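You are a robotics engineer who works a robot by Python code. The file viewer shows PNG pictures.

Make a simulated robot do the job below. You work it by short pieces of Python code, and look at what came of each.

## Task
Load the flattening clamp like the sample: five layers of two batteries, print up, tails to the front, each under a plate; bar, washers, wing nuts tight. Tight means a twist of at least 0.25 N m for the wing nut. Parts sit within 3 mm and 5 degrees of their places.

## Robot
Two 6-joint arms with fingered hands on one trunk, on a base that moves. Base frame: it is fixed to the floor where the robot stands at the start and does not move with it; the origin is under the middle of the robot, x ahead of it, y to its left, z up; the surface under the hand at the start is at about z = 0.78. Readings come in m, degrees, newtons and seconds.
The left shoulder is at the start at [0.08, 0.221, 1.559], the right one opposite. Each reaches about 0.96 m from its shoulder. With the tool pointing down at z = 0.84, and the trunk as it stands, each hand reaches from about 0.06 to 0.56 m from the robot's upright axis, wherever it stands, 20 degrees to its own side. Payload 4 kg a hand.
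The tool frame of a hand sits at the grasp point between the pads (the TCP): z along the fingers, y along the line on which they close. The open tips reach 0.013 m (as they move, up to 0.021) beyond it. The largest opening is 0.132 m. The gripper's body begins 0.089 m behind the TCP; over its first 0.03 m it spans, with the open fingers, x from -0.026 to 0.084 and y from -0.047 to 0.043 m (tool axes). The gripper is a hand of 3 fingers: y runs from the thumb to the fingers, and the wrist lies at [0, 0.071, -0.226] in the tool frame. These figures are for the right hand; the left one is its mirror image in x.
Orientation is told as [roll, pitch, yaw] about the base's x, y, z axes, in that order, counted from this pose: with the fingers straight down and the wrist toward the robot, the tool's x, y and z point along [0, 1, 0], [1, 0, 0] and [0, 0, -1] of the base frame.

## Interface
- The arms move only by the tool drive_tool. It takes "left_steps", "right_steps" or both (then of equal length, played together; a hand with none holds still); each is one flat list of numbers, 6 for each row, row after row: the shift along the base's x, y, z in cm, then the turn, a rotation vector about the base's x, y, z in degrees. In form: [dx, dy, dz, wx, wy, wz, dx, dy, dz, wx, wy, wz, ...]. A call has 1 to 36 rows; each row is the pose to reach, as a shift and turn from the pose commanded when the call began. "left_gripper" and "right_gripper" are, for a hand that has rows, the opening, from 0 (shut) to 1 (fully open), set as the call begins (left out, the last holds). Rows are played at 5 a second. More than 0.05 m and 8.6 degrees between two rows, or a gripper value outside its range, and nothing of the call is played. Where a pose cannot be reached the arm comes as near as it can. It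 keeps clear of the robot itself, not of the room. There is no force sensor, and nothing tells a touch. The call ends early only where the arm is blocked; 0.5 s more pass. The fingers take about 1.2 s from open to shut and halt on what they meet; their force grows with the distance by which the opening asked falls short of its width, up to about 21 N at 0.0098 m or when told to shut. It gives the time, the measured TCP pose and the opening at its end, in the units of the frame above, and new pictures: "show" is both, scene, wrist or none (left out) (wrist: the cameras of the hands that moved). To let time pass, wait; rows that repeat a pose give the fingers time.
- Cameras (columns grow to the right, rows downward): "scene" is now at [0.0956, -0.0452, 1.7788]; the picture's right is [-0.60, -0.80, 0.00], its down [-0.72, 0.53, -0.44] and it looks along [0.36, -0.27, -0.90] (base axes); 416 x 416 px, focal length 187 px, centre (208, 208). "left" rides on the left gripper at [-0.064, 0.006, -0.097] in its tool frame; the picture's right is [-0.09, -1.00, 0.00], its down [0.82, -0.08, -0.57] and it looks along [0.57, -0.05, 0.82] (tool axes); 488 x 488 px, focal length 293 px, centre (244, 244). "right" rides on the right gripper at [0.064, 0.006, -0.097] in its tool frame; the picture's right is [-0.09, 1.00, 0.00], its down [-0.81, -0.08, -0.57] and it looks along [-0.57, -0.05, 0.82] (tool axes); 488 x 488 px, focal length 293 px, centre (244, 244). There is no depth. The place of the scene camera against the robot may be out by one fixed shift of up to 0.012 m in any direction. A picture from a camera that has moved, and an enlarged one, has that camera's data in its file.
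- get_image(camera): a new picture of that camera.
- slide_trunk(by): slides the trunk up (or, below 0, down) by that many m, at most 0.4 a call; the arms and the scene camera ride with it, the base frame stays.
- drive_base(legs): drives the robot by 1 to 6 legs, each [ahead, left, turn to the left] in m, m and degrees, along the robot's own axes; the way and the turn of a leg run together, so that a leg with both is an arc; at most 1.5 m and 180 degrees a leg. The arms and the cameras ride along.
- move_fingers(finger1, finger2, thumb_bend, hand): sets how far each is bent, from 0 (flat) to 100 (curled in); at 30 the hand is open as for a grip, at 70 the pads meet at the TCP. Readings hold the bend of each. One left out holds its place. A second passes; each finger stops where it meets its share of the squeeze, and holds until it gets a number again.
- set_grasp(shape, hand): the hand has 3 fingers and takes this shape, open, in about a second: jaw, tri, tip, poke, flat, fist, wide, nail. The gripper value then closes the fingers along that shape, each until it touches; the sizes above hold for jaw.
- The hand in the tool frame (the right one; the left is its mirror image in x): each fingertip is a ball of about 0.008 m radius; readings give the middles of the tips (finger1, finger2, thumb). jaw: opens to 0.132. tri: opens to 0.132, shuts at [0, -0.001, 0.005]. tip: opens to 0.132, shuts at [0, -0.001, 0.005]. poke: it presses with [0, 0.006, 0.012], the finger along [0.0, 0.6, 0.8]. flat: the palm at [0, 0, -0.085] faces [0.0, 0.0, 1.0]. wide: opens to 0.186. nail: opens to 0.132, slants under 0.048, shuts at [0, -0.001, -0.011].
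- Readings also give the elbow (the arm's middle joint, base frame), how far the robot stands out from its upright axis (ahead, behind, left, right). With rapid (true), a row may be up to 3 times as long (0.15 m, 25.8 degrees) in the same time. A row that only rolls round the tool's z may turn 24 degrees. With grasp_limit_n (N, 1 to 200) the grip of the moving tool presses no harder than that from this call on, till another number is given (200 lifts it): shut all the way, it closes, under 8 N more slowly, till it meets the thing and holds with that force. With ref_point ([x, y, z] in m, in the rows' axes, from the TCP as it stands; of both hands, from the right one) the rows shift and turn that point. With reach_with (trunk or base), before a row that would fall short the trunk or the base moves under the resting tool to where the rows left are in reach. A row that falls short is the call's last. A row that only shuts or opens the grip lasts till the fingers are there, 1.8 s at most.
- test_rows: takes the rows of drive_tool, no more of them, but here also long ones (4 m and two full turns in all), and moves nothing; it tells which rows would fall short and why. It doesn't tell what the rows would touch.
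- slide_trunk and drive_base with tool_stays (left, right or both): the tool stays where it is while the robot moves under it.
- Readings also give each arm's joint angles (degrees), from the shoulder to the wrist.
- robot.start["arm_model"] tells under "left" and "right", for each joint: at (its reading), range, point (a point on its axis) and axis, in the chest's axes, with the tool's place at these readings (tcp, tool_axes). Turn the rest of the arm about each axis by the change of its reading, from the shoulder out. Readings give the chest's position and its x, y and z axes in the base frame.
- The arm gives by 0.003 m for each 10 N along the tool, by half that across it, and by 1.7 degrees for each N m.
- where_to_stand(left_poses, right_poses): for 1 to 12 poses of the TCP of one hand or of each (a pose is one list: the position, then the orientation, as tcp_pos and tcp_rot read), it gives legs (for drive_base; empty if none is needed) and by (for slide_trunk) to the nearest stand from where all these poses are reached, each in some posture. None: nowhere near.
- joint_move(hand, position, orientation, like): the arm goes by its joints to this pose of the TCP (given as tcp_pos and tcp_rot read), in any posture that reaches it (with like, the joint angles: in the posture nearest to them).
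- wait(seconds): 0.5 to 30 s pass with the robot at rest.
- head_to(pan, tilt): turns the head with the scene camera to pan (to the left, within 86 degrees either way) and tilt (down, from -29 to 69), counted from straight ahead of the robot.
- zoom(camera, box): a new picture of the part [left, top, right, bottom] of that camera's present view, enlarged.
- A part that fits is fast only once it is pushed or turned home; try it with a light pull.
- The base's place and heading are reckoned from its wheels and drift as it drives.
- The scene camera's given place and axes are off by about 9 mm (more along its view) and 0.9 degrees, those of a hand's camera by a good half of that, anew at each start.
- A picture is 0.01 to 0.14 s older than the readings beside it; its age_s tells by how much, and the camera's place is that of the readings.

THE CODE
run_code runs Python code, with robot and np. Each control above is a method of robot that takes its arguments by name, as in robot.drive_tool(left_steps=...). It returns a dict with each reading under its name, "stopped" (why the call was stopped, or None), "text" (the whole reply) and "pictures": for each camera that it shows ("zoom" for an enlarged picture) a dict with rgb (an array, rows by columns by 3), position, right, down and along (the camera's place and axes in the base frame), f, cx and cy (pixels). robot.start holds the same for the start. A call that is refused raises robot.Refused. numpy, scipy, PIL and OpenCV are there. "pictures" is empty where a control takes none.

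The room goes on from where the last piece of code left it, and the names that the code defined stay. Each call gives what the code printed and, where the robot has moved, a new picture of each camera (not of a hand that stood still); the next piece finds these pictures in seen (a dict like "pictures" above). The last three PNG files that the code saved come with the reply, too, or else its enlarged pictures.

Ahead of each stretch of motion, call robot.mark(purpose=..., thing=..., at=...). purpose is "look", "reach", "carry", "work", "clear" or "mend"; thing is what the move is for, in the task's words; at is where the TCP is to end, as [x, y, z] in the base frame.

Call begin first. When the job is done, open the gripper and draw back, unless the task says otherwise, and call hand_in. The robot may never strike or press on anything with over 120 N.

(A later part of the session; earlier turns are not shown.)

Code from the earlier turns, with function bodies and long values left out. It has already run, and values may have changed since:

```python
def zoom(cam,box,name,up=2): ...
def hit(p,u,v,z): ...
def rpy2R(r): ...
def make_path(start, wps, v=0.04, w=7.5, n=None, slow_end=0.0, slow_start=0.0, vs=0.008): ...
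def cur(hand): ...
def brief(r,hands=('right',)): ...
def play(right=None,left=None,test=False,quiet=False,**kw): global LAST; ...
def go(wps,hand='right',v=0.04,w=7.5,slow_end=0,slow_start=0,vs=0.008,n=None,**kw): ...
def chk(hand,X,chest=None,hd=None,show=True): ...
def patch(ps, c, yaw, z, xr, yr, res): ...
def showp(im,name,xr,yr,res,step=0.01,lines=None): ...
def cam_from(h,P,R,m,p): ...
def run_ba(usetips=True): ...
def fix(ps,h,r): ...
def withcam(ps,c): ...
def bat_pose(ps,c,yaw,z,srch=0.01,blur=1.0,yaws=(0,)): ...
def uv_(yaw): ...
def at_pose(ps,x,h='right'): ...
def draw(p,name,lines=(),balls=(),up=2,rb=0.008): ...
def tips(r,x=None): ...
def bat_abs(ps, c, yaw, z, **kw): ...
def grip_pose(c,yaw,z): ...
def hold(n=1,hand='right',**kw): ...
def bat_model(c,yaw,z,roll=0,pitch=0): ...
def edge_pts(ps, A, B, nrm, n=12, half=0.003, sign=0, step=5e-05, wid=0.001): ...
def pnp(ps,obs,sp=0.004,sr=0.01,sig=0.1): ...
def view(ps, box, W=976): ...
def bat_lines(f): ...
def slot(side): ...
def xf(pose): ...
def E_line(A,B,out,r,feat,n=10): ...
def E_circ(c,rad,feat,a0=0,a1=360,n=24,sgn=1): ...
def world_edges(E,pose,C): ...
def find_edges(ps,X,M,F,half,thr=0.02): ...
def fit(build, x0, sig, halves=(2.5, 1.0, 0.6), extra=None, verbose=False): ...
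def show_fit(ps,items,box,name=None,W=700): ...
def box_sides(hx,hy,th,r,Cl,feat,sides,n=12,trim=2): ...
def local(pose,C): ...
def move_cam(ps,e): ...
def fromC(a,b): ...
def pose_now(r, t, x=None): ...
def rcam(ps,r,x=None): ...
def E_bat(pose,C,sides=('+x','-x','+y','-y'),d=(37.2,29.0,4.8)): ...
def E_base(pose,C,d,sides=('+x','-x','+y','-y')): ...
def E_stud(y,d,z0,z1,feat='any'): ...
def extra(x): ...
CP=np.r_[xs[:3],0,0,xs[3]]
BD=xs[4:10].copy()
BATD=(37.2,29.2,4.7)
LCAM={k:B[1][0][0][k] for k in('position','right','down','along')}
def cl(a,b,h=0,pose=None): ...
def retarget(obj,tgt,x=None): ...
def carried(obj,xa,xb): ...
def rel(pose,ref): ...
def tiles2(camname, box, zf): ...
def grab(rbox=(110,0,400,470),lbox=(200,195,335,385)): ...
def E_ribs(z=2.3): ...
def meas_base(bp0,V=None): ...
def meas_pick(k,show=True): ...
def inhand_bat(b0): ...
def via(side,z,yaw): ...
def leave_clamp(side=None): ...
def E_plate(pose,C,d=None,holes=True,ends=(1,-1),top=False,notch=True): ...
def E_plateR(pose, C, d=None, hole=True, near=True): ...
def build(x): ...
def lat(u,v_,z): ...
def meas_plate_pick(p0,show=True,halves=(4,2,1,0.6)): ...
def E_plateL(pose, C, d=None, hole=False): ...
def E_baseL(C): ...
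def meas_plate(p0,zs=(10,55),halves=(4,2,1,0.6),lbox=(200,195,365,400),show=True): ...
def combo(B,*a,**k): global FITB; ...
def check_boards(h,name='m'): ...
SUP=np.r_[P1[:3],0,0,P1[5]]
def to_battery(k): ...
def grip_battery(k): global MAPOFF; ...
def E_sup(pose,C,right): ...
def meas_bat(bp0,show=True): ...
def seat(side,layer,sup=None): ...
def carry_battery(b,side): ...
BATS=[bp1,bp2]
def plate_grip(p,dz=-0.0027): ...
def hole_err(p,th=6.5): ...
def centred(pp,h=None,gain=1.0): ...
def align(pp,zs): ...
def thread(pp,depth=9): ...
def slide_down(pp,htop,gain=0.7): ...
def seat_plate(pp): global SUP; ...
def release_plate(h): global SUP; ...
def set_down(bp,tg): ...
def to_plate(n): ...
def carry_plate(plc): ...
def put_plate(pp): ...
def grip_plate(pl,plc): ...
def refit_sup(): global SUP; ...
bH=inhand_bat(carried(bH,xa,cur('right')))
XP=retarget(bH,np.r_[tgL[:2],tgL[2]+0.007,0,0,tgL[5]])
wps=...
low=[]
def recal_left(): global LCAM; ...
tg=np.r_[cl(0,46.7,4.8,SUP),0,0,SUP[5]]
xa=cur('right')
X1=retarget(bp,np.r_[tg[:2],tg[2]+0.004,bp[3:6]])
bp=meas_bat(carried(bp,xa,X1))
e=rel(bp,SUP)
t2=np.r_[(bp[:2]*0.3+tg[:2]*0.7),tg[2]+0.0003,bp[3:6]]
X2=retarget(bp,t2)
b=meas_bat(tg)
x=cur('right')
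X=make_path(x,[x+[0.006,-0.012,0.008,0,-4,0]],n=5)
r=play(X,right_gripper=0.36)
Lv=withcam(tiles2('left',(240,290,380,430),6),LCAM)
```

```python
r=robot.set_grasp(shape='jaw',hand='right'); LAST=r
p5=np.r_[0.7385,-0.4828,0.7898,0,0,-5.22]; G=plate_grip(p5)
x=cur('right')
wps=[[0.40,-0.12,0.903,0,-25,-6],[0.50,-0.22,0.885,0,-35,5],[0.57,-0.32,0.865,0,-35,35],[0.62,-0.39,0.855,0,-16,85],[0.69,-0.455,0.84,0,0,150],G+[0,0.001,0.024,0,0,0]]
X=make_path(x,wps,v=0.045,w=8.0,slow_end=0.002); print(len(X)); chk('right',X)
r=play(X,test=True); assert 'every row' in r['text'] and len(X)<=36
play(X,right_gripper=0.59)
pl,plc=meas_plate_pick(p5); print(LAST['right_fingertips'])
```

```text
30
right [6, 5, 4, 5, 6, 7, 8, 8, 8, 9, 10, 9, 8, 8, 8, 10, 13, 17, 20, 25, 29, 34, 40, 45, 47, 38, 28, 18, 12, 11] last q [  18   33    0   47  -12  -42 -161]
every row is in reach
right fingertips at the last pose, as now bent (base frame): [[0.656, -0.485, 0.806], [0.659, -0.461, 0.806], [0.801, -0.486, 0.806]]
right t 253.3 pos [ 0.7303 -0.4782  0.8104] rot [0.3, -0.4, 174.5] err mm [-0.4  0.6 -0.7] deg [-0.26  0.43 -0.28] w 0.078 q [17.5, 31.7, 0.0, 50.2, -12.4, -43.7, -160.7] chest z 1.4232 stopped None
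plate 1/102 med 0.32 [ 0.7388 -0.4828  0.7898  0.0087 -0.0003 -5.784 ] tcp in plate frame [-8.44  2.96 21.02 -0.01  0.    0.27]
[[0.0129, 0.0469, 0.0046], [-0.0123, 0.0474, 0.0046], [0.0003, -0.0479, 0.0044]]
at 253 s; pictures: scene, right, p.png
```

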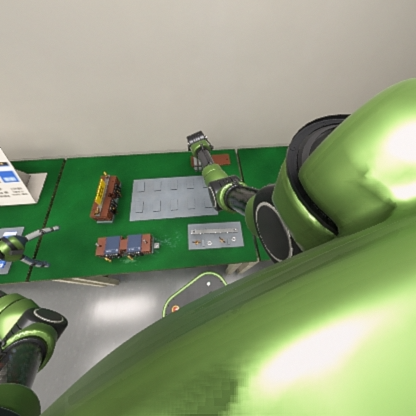

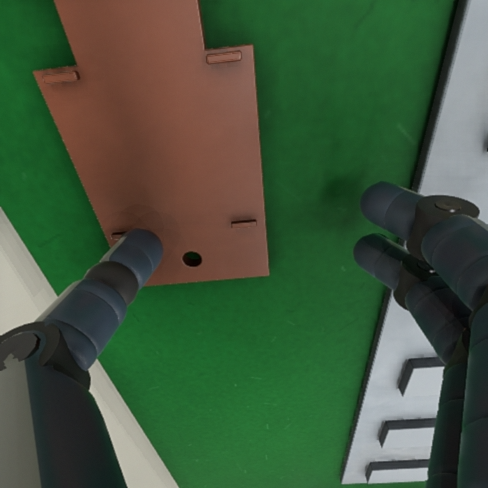

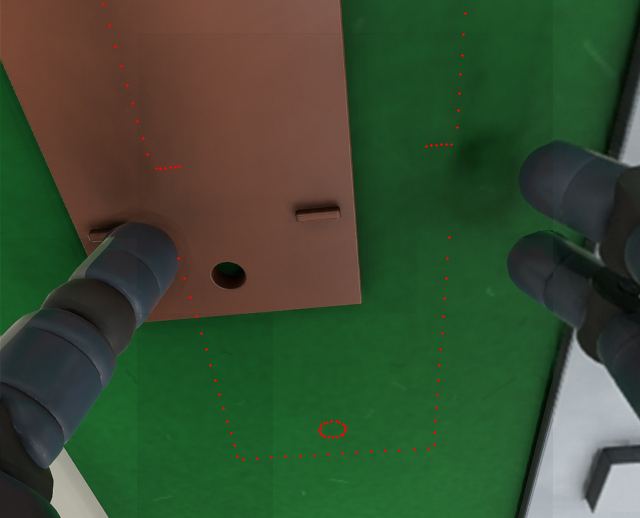

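```python
lowz=[min((xx[:3]+rpy2R(xx[3:])@np.array(t))[2] for t in ([0,-0.075,0.004],[0.012,0.074,0.005],[-0.012,0.074,0.005]))-0.008 for xx in X]
print(np.round(np.c_[X,lowz][12:],3)); print(LAST['text'][:200])
p0=np.r_[hit(rcam(tiles2('right',(60,0,380,400),1),LAST)[0][0],192,259,0.7898)[:2]-0.09655*uv_(-5)[1],0.7898,0,0,-5]
print(p0); pl,plc=meas_plate_pick(p0,halves=(6,3,1,0.6))
zoom('scene',[170,125,250,205],'s1',up=2)
Lv=withcam(tiles2('left',(200,195,355,385),4),LCAM); show_fit(Lv,[(E_bat(b_,Lv[0]['position'],d=BATD),b_) for b_ in BATS[-2:]],[200,195,355,385],'m',500);
```

```text
[[  0.594  -0.356   0.86    0.    -28.794  56.632   0.812]
 [  0.601  -0.365   0.859   0.    -25.299  63.743   0.815]
 [  0.607  -0.374   0.858   0.    -21.774  70.839   0.818]
 [  0.613  -0.382   0.856   0.    -18.512  78.059   0.821]
 [  0.621  -0.391   0.855   0.    -15.843  85.516   0.823]
 [  0.628  -0.399   0.853   0.    -13.474  93.077   0.824]
 [  0.636  -0.407   0.852   0.    -11.057 100.623   0.826]
 [  0.643  -0.415   0.851   0.     -8.67  108.179   0.828]
 [  0.651  -0.422   0.85    0.     -6.379 115.764   0.829]
 [  0.659  -0.43    0.848   0.     -4.259 123.399   0.83 ]
 [  0.667  -0.437   0.846   0.     -2.403 131.102   0.831]
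 [  0.676  -0.444   0.844   0.     -0.943 138.888   0.831]
 [  0.686  -0.452   0.841   0.     -0.093 146.763   0.829]
 [  0.697  -0.46    0.837   0.      0.    154.685   0.824]
 [  0.709  -0.467   0.829   0.      0.    162.609   0.816]
 [  0.722  -0.474   0.819   0.      0.    169.909   0.806]
 [  0.729  -0.478   0.813   0.      0.    173.785   0.8  ]
 [  0.731  -0.479   0.811   0.      0.    174.78    0.798]]
t: 253.3
left_tcp_pos: [0.3405, 0.1769, 0.9024]
left_tcp_rot: [14.4, 24.0, 150.9]
left_grip_width: 0.132
left_shape: jaw
left_bend: [30.0, 30.0, 30.0]
left_fingertips: [[-0.0116, 0.0744, 0.0049], [0.0
[ 0.75726841 -0.55900149  0.7898      0.          0.         -5.        ]
plate 56/102 med 0.02 [ 0.7575 -0.5589  0.7902 -0.166  -0.0555 -4.796 ] tcp in plate frame [-33.4   77.26  20.92   0.17   0.06  -0.71]
at 253 s; pictures: p.png, s1.png, m.png
```

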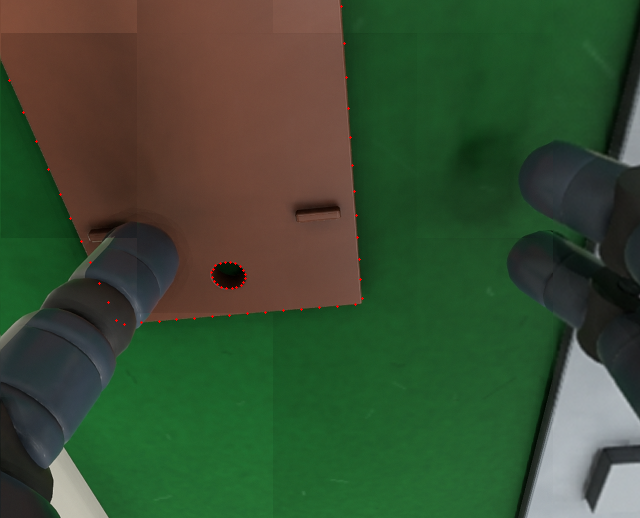

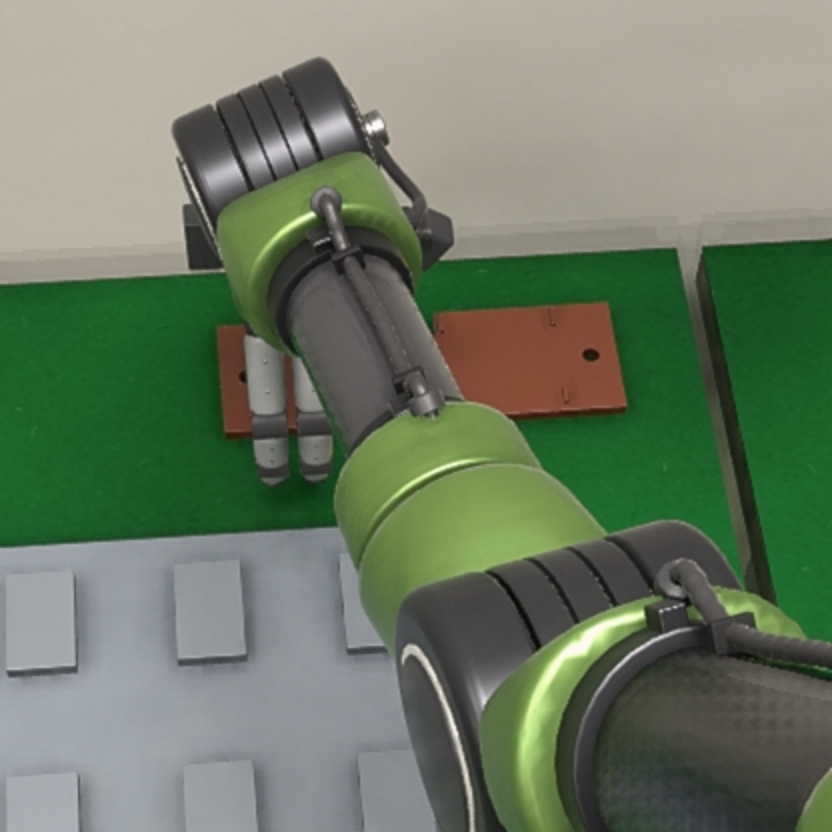

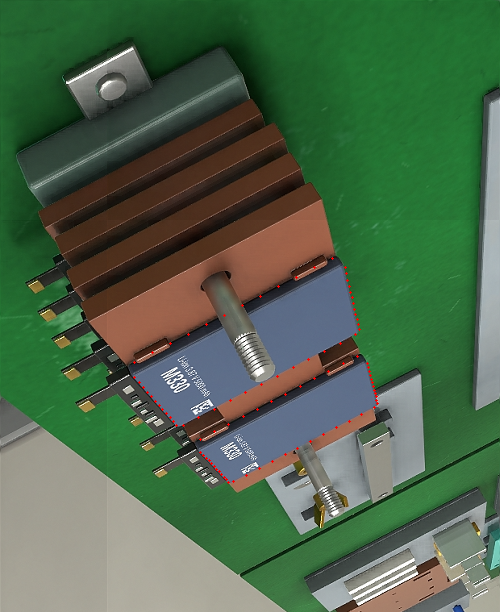

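```python
G=plate_grip(plc,dz=0.003); print(np.round(G,4))
c_=np.array(LAST['chest position'])
for cz in (1.424,1.435,1.445):
    for dy in (0,-2,-4):
        print(cz,dy,end=' '); chk('right',np.array([G+[0,0,0.02,0,0,dy],G+[0,0,0,0,0,dy]]),np.r_[c_[:2],cz])
for dy in (0,-1.5,-3):
    play(np.array([G+[-0.01,0.04,0.022,0,0,dy],G+[0,0,0.02,0,0,dy],G+[0,0,0,0,0,dy],G+[0,0,0.015,0,0,dy]]),test=True)
```

```text
[  0.7498  -0.5557   0.7934   0.       0.     175.4937]
1.424 0 right [-1, 0] last q [  25   39    0   34   -5  -33 -172]
1.424 -2 right [2, 4] last q [  25   39    0   33   -8  -33 -168]
1.424 -4 right [6, 7] last q [  25   39    0   33  -10  -33 -165]
1.435 0 right [-1, 0] last q [  25   41    0   27   -6  -29 -172]
1.435 -2 right [3, 5] last q [  25   41    0   27   -9  -29 -167]
1.435 -4 right [7, 9] last q [  25   41    0   27  -12  -29 -163]
1.445 0 right [0, 2] last q [  25   46    0   17   -7  -23 -170]
1.445 -2 right [4, 7] last q [  25   46    0   16  -11  -22 -165]
1.445 -4 right [8, 12] last q [  25   47    0   14  -15  -22 -159]
every row is in reach
right fingertips at the last pose, as now bent (base frame): [[0.702, -0.565, 0.804], [0.704, -0.541, 0.803], [0.797, -0.56, 0.804]]
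every row is in reach
right fingertips at the last pose, as now bent (base frame): [[0.702, -0.564, 0.804], [0.704, -0.54, 0.803], [0.797, -0.561, 0.804]]
every row is in reach
right fingertips at the last pose, as now bent (base frame): [[0.701, -0.562, 0.804], [0.704, -0.538, 0.803], [0.797, -0.563, 0.804]]
at 253 s; pictures: scene
```

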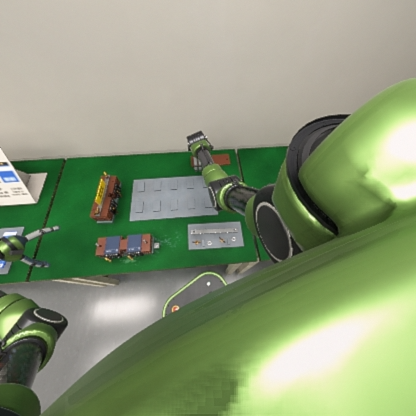

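```python
def plate_grip5(p,dz,dyaw=-2.3):
    G=plate_grip(p,dz); G[5]+=dyaw; return G
robot.mark(purpose='reach',thing='last plate',at=list(G[:3]))
H=plate_grip5(plc,0.021); x=cur('right')
go([(x+H)/2+[0,0,0.008,0,0,0],H],v=0.025)
pl,plc=meas_plate_pick(pl)
```

```text
right t 254.7 pos [ 0.7495 -0.5568  0.8121] rot [0.2, -0.4, 173.4] err mm [-0.3 -1.1  0.7] deg [-0.15  0.42  0.21] w 0.078 q [25.2, 35.4, 0.0, 43.8, -6.8, -39.9, -169.8] chest z 1.4232 stopped None
plate 101/102 med 0.03 [ 0.7569 -0.5605  0.7905 -0.1026 -0.0704 -4.828 ] tcp in plate frame [-7.37  3.08 20.82  0.1   0.07 -1.78]
at 255 s; pictures: scene, right, p.png
```

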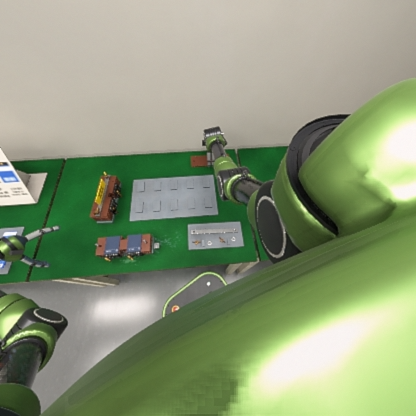

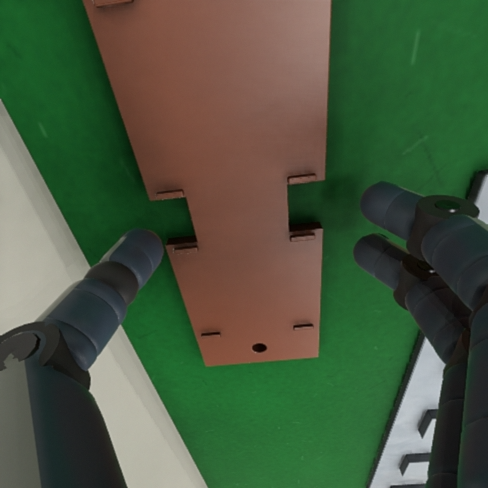

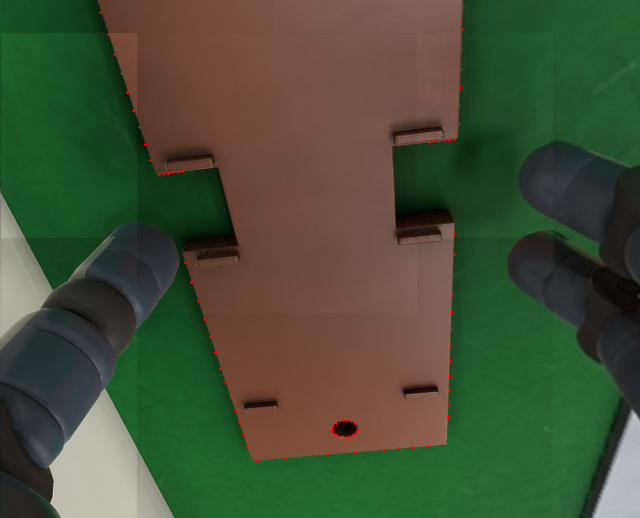

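```python
e1,e2=uv_(plc[5]); G=np.r_[plc[:2]-0.0080*e1+0.0016*e2,plc[2]+0.0015,0,0,cur('right')[5]]
play(np.array([G+[0,0,0.014,0,0,0],G+[0,0,0.008,0,0,0],G+[0,0,0.004,0,0,0],G+[0,0,0.0015,0,0,0],G]),right_gripper=0.55); print(LAST['right_fingertips'])
pl,plc=meas_plate_pick(pl,halves=(3,1.5,0.6))
```

```text
right t 256.1 pos [ 0.7491 -0.558   0.7946] rot [0.2, -0.3, 173.3] err mm [ 0.  -0.9  2.5] deg [-0.16  0.32  0.11] w 0.0715 q [25.4, 37.5, 0.0, 37.0, -7.4, -35.1, -169.0] chest z 1.4238 stopped None
[[0.0121, 0.044, 0.0051], [-0.012, 0.0434, 0.0055], [-0.0006, -0.0454, 0.0038]]
plate 101/102 med 0.04 [ 0.7567 -0.5604  0.789  -0.0739 -0.051  -4.8512] tcp in plate frame [-7.24  1.84  4.18  0.07  0.05 -1.8 ]
at 256 s; pictures: scene, right, p.png
```

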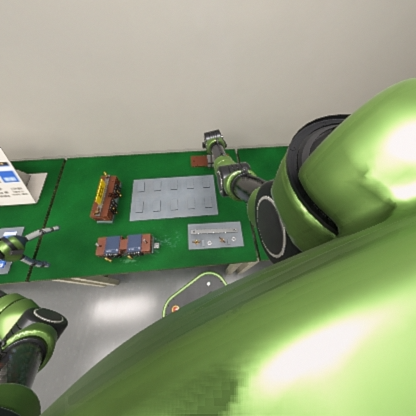

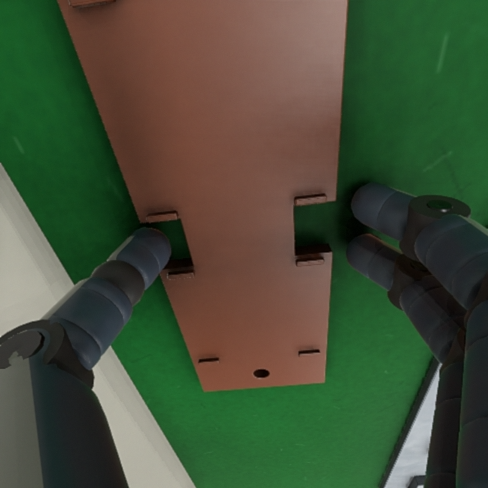

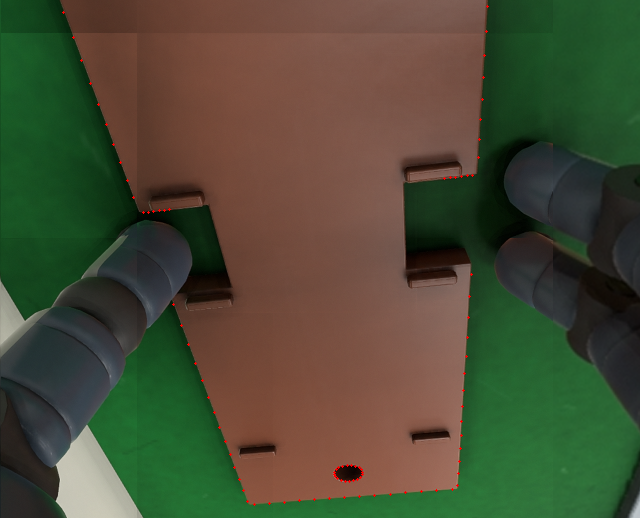

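```python
G=cur('right')+[0,0,-0.001,0,-1.3,0]
play(np.array([G]),quiet=True)
r=hold(1,right_gripper=0.0,grasp_limit_n=14); print(r['right_fingertips'])
pl,plc=meas_plate_pick(pl,halves=(2,1,0.6),show=False)
robot.mark(purpose='carry',thing='last plate',at=list(cl(-8,0,62)))
r=go([G+[0,0,0.011,0,0,0]],v=0.003); print(r['right_fingertips'])
pl,plc=meas_plate_pick(pl+[0,0,0.006,0,0,0],halves=(5,2,1,0.6))
```

```text
right t 258.9 pos [ 0.7509 -0.5581  0.7955] rot [0.1, -0.9, 173.4] err mm [ 1.8 -1.   4.4] deg [-0.15 -0.39  0.21] w 0.0547 q [25.4, 38.5, 0.0, 35.4, -7.2, -35.1, -169.1] chest z 1.4237 stopped None
[[0.0115, 0.0328, 0.0049], [-0.0126, 0.034, 0.0046], [0.0008, -0.0378, 0.0038]]
plate 96/102 med 0.04 [ 0.7601 -0.5607  0.7886 -0.0619 -0.0377 -4.7787] tcp in plate frame [-9.93  2.07  4.51  0.06  0.04 -1.84]
right t 260.8 pos [ 0.7498 -0.5567  0.801 ] rot [0.1, -1.5, 173.5] err mm [ 0.7  0.4 -1.1] deg [-0.08  0.21  0.31] w 0.0416 q [25.4, 37.4, 0.0, 38.7, -6.7, -37.8, -169.7] chest z 1.4232 stopped None
[[0.0118, 0.025, 0.0038], [-0.012, 0.0261, 0.0039], [0.0004, -0.0293, 0.0029]]
plate 87/102 med 0.03 [ 0.7585 -0.5606  0.7906 -0.0292 -0.1764 -5.0132] tcp in plate frame [-9.25  2.74 10.85  0.02  0.18 -1.56]
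at 261 s; pictures: scene, right, p.png
```

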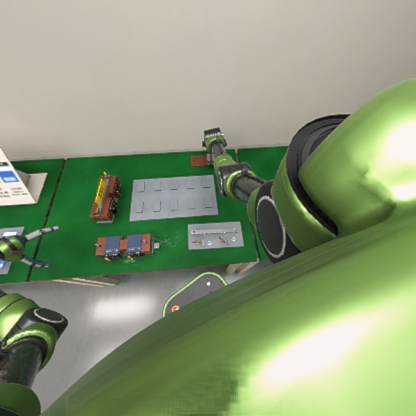

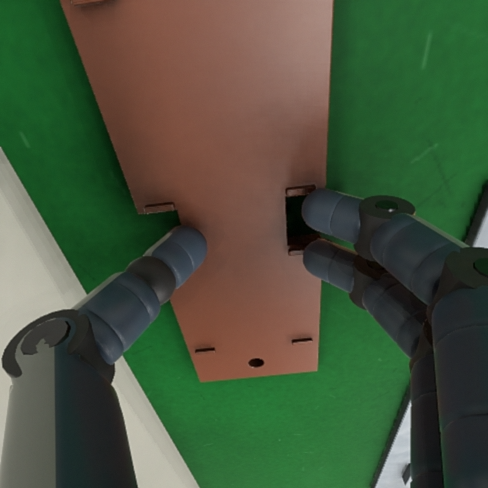

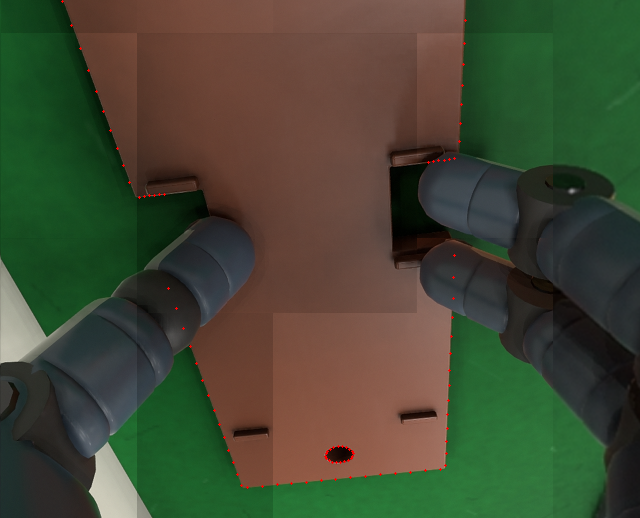

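```python
r=robot.wait(seconds=0.5); LAST=r; brief(r); print(r['right_fingertips'])
pl,plc=meas_plate_pick(pl,halves=(2,1,0.6),show=False)
S5=fix(tiles2('scene',(165,130,275,260),6),'scene',None)
xr=(-0.62,0.14); yr=(-0.30,0.25)
im,_,_=patch(S5,pl[:2]+[-0.002,0.006],-5.2,0.783,xr,yr,0.0009); showp(im,'m',xr,yr,0.0009,0.05);
zoom('right',[150,170,380,310],'t1',up=2);
```

```text
right t 261.3 pos [ 0.75   -0.5567  0.8012] rot [0.2, -1.5, 173.5] err mm [ 0.9  0.4 -0.9] deg [-0.18  0.22  0.31] w 0.041 q [25.4, 37.5, 0.0, 38.7, -6.7, -37.8, -169.7] chest z 1.4233 stopped None
[[0.0131, 0.0253, 0.005], [-0.012, 0.0261, 0.0039], [0.0004, -0.0293, 0.0029]]
plate 87/102 med 0.03 [ 0.7583 -0.5607  0.7906 -0.0495 -0.3748 -5.0238] tcp in plate frame [-8.89  2.79 10.98  0.04  0.38 -1.54]
at 261 s; pictures: scene, m.png, t1.png
```

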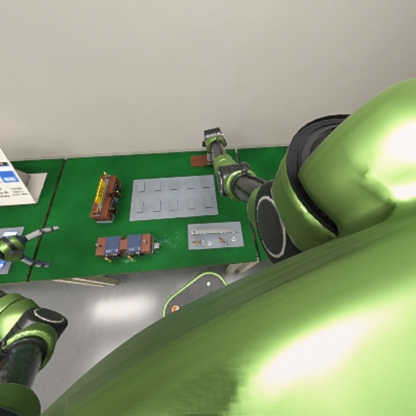

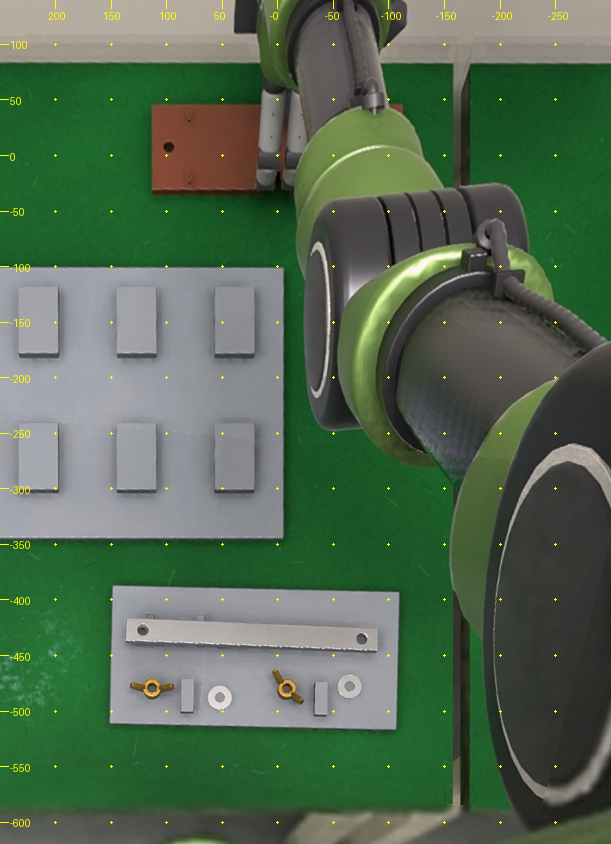

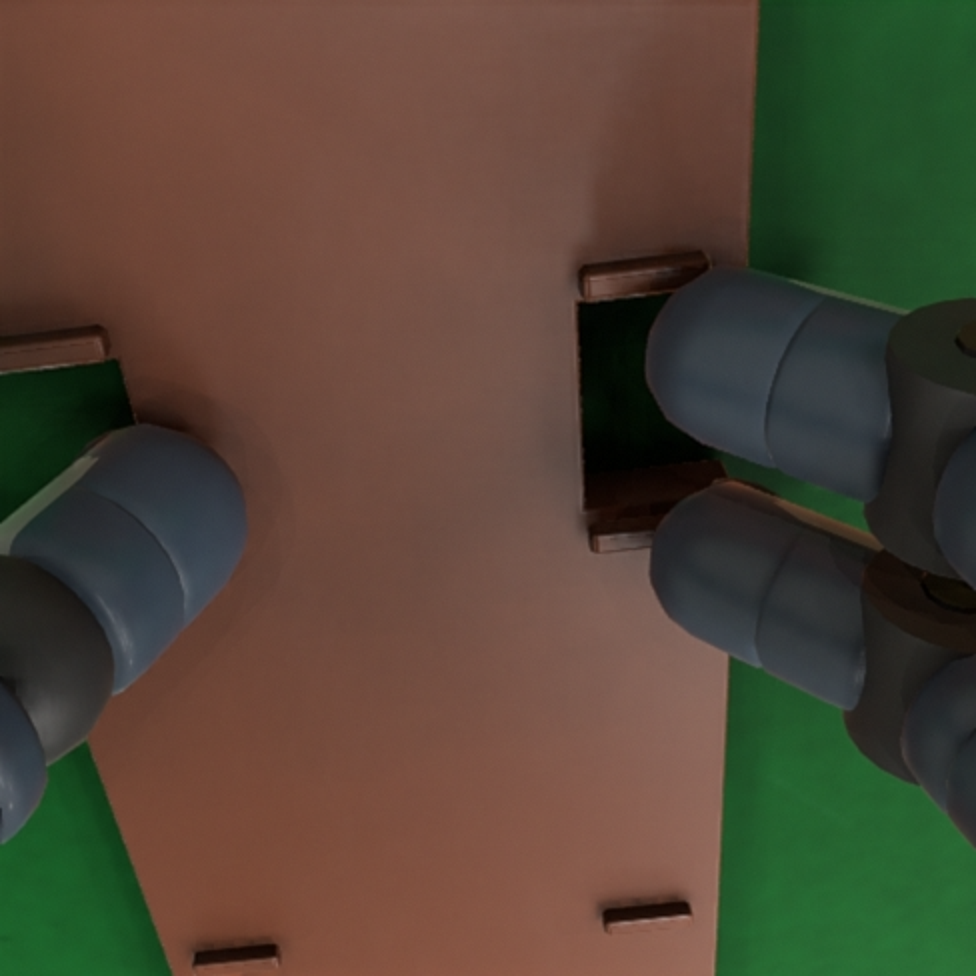

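```python
robot.mark(purpose='mend',thing='last plate (pads slid off; try the nails)',at=list(cur('right')[:3]))
x=cur('right')
r=play(np.array([x+[0,0,-0.002,0,0,0],x+[0,0,-0.004,0,0,0],x+[0,0,-0.004,0,0,0]])); print(r['right_fingertips'])
pl,plc=meas_plate_pick(pl,halves=(2,1,0.6),show=False)
r=go([x+[0,0,0.003,0,0,0]],v=0.002); print(r['right_fingertips'])
pl,plc=meas_plate_pick(pl+[0,0,0.002,0,0,0],halves=(4,2,1,0.6))
```

```text
right t 262.0 pos [ 0.75   -0.5567  0.8008] rot [0.1, -1.4, 173.4] err mm [0.9 0.4 2.7] deg [-0.09  0.11  0.21] w 0.0412 q [25.4, 37.8, 0.0, 37.9, -6.6, -37.4, -169.7] chest z 1.4227 stopped None
[[0.0131, 0.0253, 0.005], [-0.012, 0.0261, 0.0039], [0.0004, -0.0293, 0.0029]]
plate 90/102 med 0.03 [ 0.7584 -0.5606  0.7886 -0.0398 -0.2191 -5.097 ] tcp in plate frame [-8.94  2.72 10.81  0.03  0.22 -1.5 ]
right t 263.4 pos [ 0.7488 -0.5587  0.8031] rot [0.2, -1.5, 173.4] err mm [-0.3 -1.6 -2. ] deg [-0.18  0.22  0.21] w 0.0409 q [25.4, 36.9, 0.0, 40.1, -6.5, -38.6, -169.9] chest z 1.4238 stopped None
[[0.0123, 0.0265, 0.0058], [-0.012, 0.0261, 0.0039], [0.0004, -0.0293, 0.0029]]
plate 87/102 med 0.03 [ 0.7575 -0.5614  0.793  -0.4524 -0.2888 -5.2154] tcp in plate frame [-8.61  2.68 11.04  0.45  0.3  -1.4 ]
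at 263 s; pictures: scene, p.png
```

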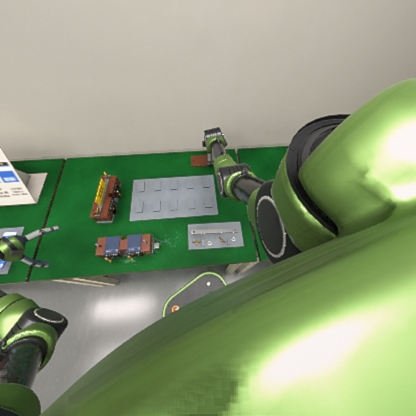

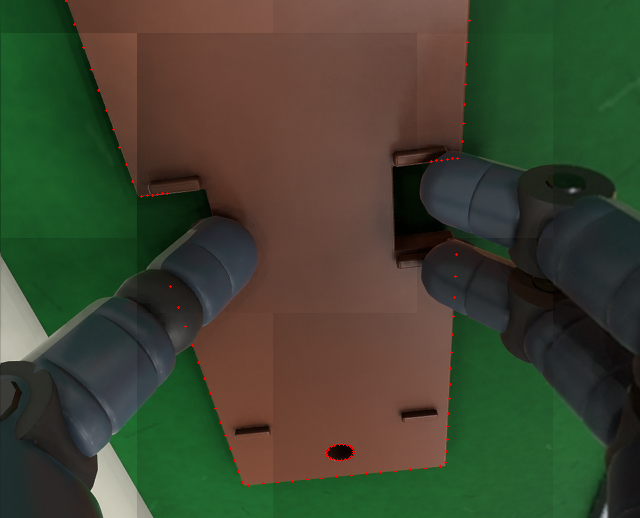

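```python
robot.mark(purpose='carry',thing='last plate',at=list(cl(-9,0,70)))
xa=cur('right'); X1=np.r_[xa[0]-0.012,xa[1]+0.02,0.8245,xa[3:5],xa[5]-1]
r=go([xa+[0,0,0.008,0,0,0],X1],v=0.008); print(r['right_fingertips'])
pl,plc=meas_plate_pick(carried(pl,xa,X1),halves=(4,2,1,0.6),show=False)
r=robot.wait(seconds=2); LAST=r; print(r['right_grip_width'],r['right_fingertips'])
pl,plc=meas_plate_pick(pl,halves=(2,1,0.6))
```

```text
right t 265.1 pos [ 0.7378 -0.5376  0.8241] rot [0.1, -1.4, 172.3] err mm [ 0.7 -0.5 -0.4] deg [-0.09  0.11  0.11] w 0.0407 q [23.3, 32.4, 0.0, 51.5, -8.5, -46.0, -166.6] chest z 1.4239 stopped None
[[0.0123, 0.0265, 0.0058], [-0.012, 0.0261, 0.0039], [0.0004, -0.0293, 0.0029]]
plate 87/102 med 0.03 [ 0.7459 -0.5416  0.8135 -0.5495 -0.3485 -6.2704] tcp in plate frame [-8.59  2.58 11.14  0.54  0.36 -1.38]
0.0407 [[0.0123, 0.0265, 0.0058], [-0.012, 0.0261, 0.0039], [0.0004, -0.0293, 0.0029]]
plate 87/102 med 0.03 [ 0.7457 -0.5417  0.8134 -0.6365 -0.2657 -6.2721] tcp in plate frame [-8.57  2.59 11.15  0.63  0.28 -1.38]
at 267 s; pictures: scene, right, p.png
```

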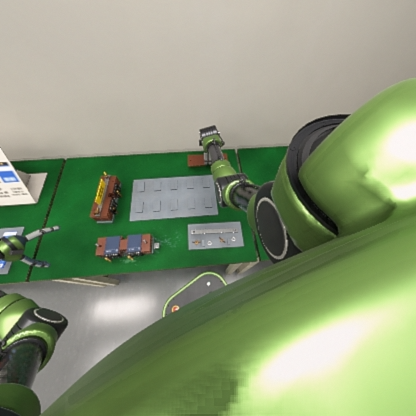

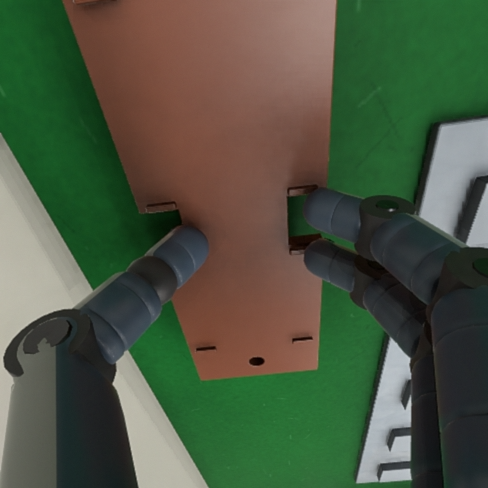

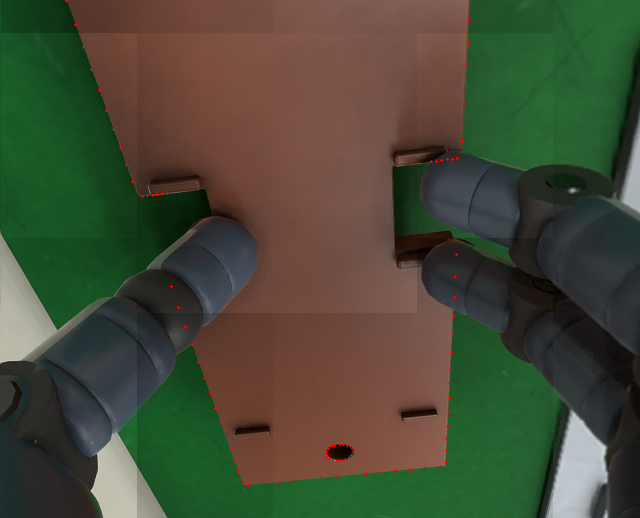

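```python
xa=cur('right'); tg=np.r_[cl(-0.5,0.6,BD[4]+4.5+6.5),0,0,CP[5]-0.2]; X=retarget(plc,tg); print(np.round(X,4))
wps=[[0.66,-0.43,0.828,*xa[3:5],171],[0.53,-0.28,0.842,*xa[3:5],172],np.r_[0.39,-0.185,0.908,X[3:]],X+[0,0,0.009,0,0,0],X]
XX=make_path(xa,wps,v=0.026,slow_end=0.004,slow_start=0.002); print(len(XX)); chk('right',XX)
r=play(XX); assert r['right_grip_width']>0.038
pp=meas_plate(carried(plc,xa,X),zs=(60,66),halves=(4,2,1,0.6))
```

```text
[  0.3069  -0.0826   0.9007  -0.6301  -1.5809 173.2366]
29
right [6, 8, 10, 13, 16, 19, 21, 24, 27, 29, 32, 34, 37, 39, 42, 41, 38, 35, 32, 29, 26, 24, 23, 21, 20, 20, 19, 20, 20] last q [ -48   18    0   86  -38  -95 -106]
right t 274.0 pos [ 0.3057 -0.0854  0.9008] rot [-0.3, -1.7, 172.9] err mm [-1.2 -2.8  0.1] deg [-0.31  0.16 -0.33] w 0.0 q [-48.1, 17.5, 0.0, 87.4, -37.9, -95.5, -106.5] chest z 1.4245 stopped None
Traceback (most recent call last):
  File "code98", line 4, in <module>
    r=play(XX); assert r['right_grip_width']>0.038
                       ^^^^^^^^^^^^^^^^^^^^^^^^^^^
AssertionError
at 274 s; pictures: scene, right
```

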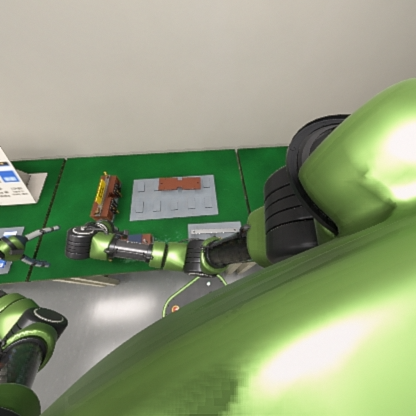

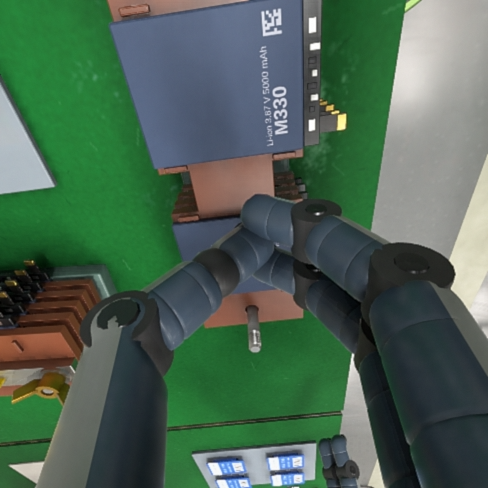

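```python
S6=fix(tiles2('scene',(125,165,225,225),6),'scene',None)
xr=(-0.15,0.12); yr=(-0.24,0.24)
im,_,_=patch(S6,(0.60,-0.35),-5.2,0.8045,xr,yr,0.00045); showp(im,'m',xr,yr,0.00045,0.02);
```

```text
at 274 s; pictures: m.png
```

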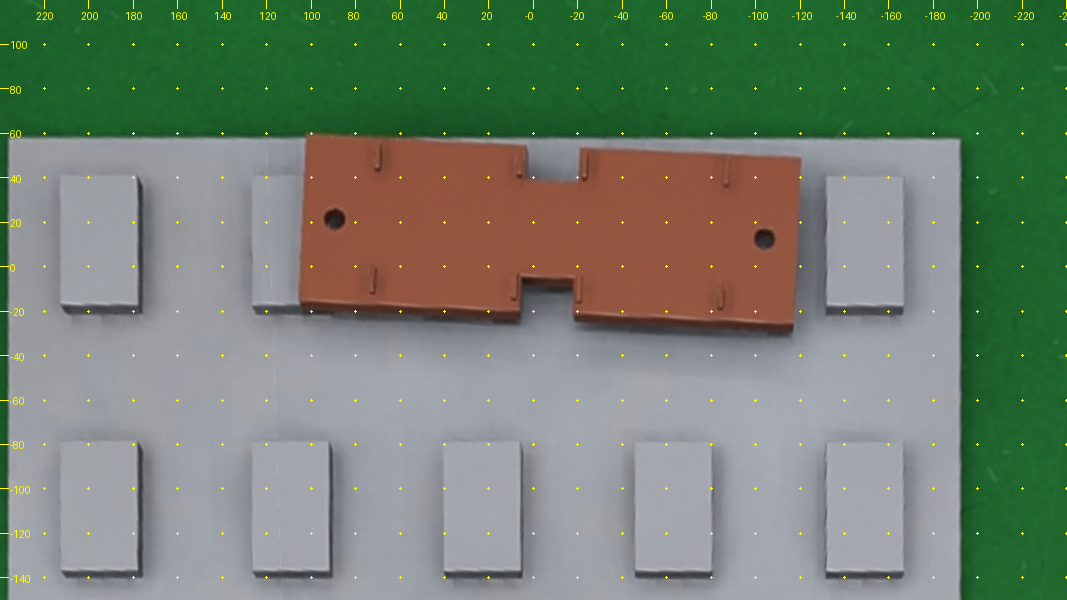

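```python
p5=np.r_[0.6176,-0.3609,0.8045,0,0,-7.9]; G=plate_grip(p5)
robot.mark(purpose='mend',thing='last plate (pick it up from the pedestals)',at=list(G[:3]))
go([[0.39,-0.15,0.905,0,0,173],np.r_[G[0]-0.025,G[1]+0.02,0.85,0,0,G[5]],G+[0,0.001,0.016,0,0,0]],v=0.045,slow_end=0.004,right_gripper=0.65)
pl,plc=meas_plate_pick(p5,halves=(5,2.5,1,0.6))
```

```text
right t 277.1 pos [ 0.6096 -0.3574  0.8176] rot [0.3, -0.4, 172.2] err mm [-0.4 -0.9 -0.2] deg [-0.24  0.44  0.1 ] w 0.0852 q [0.6, 15.9, 0.0, 75.6, -24.0, -58.8, -141.1] chest z 1.4239 stopped None
plate 101/102 med 0.03 [ 0.6161 -0.3628  0.8035  0.0859  0.0974 -7.7559] tcp in plate frame [-6.87  4.56 14.03 -0.09 -0.1  -0.09]
at 277 s; pictures: scene, right, p.png
```

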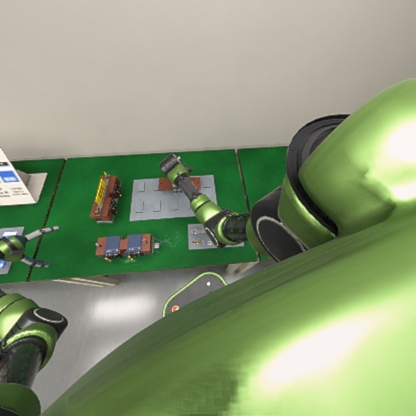

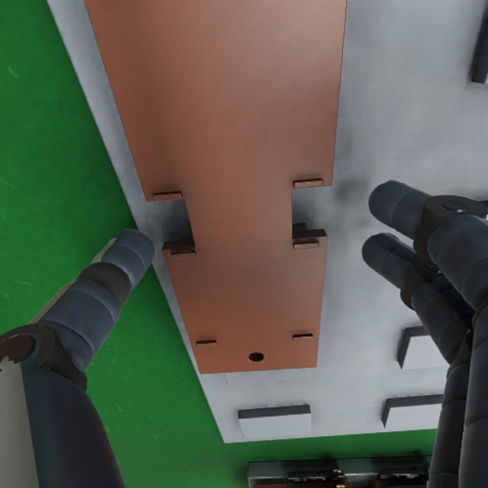

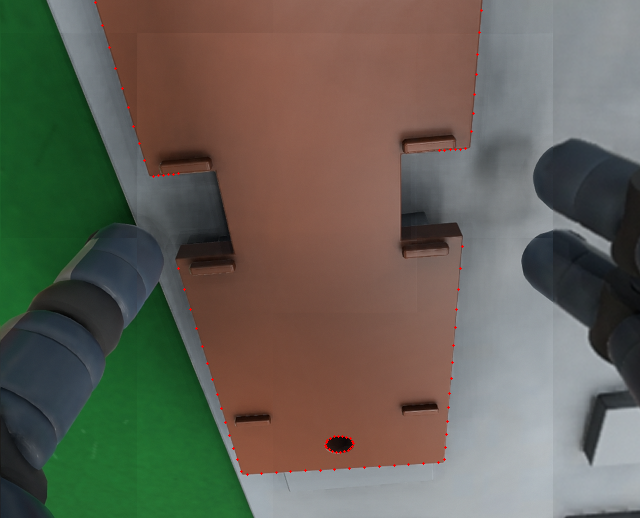

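```python
plc=grip_plate(pl,plc)
robot.mark(purpose='carry',thing='last plate',at=list(cl(-8,0,58)))
xa=cur('right'); tg=np.r_[cl(-0.4,0.8,BD[4]+4.5+6.5),0,0,CP[5]-0.2]; X=retarget(plc,tg); X[3:5]=[0.4,-0.6]
wps=[xa+[0,0,0.018,0,0,0],np.r_[xa[0]-0.05,xa[1]+0.04,0.852,0,0,xa[5]],np.r_[0.39,-0.19,0.905,X[3:]],X+[0,0,0.011,0,0,0],X]
r=go(wps,v=0.033,slow_end=0.005,slow_start=0.008); assert r['right_grip_width']>0.052
pp=meas_plate(carried(plc,xa,X),zs=(60,66),halves=(4,2,1,0.6))
```

```text
right t 279.9 pos [ 0.6084 -0.3589  0.801 ] rot [0.3, -0.4, 172.2] err mm [-0.2 -0.3 -0.1] deg [-0.24  0.44  0.01] w 0.0553 q [0.7, 15.8, 0.0, 73.1, -24.6, -56.4, -139.9] chest z 1.4238 stopped None
[[0.0121, 0.0363, 0.0043], [-0.0122, 0.0357, 0.0048], [0.0001, -0.0358, 0.004]]
plate 100/102 med 0.04 [ 0.6162 -0.362   0.8038 -0.0166 -0.0303 -7.3863] tcp in plate frame [-7.96  1.77 -2.68  0.02  0.03 -0.45]
right t 284.2 pos [ 0.3086 -0.0837  0.8874] rot [0.6, -0.9, 174.0] err mm [ 1.  -0.5  0.5] deg [-0.17  0.32 -0.15] w 0.0551 q [-48.4, 17.6, 0.0, 84.9, -38.6, -93.6, -106.2] chest z 1.4242 stopped None
66/76 med 0.03 99/102 med 0.03 83/96 med 0.03 | camR [-0.2 -0.2  0.5] [-0.05  0.04  0.13] camL [ 0.3 -0.4 -0. ] [-0.02 -0.    0.02]
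plate in clamp frame [-0.33 -0.06 90.13 -0.13  0.23  0.13] holes [array([-0.58, -0.08, 83.42]), array([-0.14, -0.07, 83.84])]
at 284 s; pictures: scene, right, m.png
```

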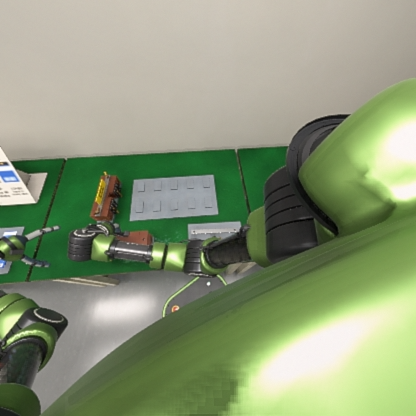

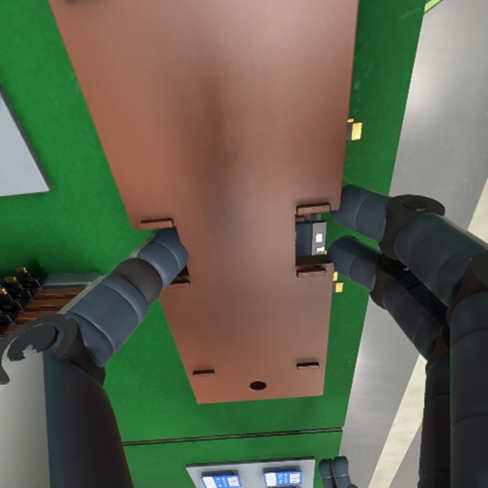

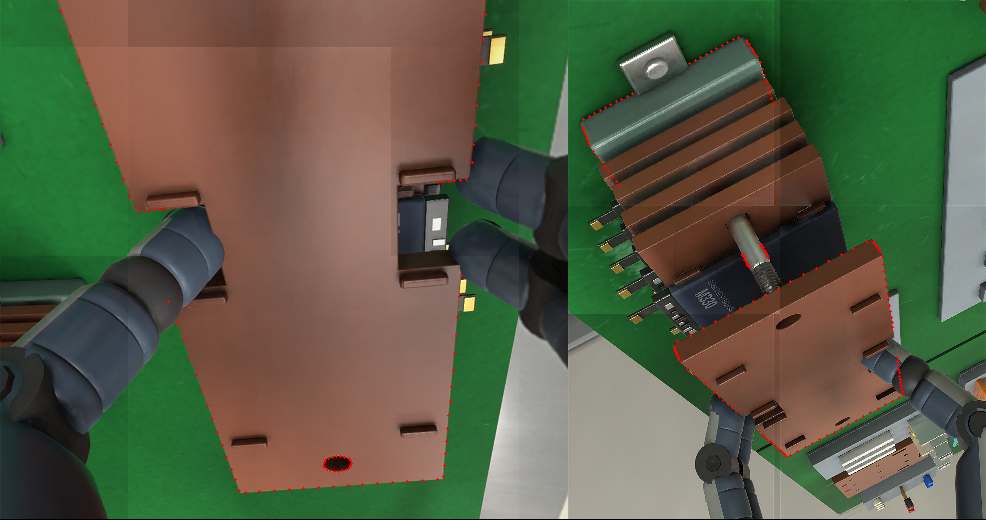

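```python
put_plate(pp)
S7=fix(tiles2('scene',(180,215,250,255),6),'scene',None)
xr=(-0.07,0.07); yr=(-0.14,0.14)
im,_,_=patch(S7,(0.305,-0.485),-5.2,0.79,xr,yr,0.00028); showp(im,'c2',xr,yr,0.00028,0.01);
```

```text
66/76 med 0.02 90/102 med 0.03 79/96 med 0.06 | camR [-0.1 -0.3  0.6] [-0.05  0.07  0.09] camL [ 0.3 -0.3 -0. ] [-0.01 -0.01  0.02]
plate in clamp frame [-0.83  0.08 75.89 -0.06  0.28  0.15] holes [array([-1.12,  0.07, 69.29]), array([-0.61,  0.07, 69.49])]
56/76 med 0.03 92/102 med 0.04 86/96 med 0.04 | camR [-0.6 -0.1  0.2] [-0.06  0.05  0.13] camL [ 0.3 -0.3  0. ] [-0.02 -0.    0.02]
plate in clamp frame [-0.03 -0.57 61.2  -0.02  0.28  0.2 ] holes [array([-0.39, -0.57, 54.66]), array([ 0.27, -0.57, 54.74])]
55/76 med 0.03 92/102 med 0.03 92/96 med 0.06 | camR [-0.3  0.3  0.3] [-0.05  0.05  0.17] camL [ 0.3 -0.3  0. ] [-0.02 -0.01  0.01]
plate in clamp frame [ 0.65 -0.24 59.03 -0.04  0.    0.11] holes [array([ 0.46, -0.25, 52.46]), array([ 0.83, -0.25, 52.6 ])]
at 288 s; pictures: scene, right, m.png, b.png, c2.png
```

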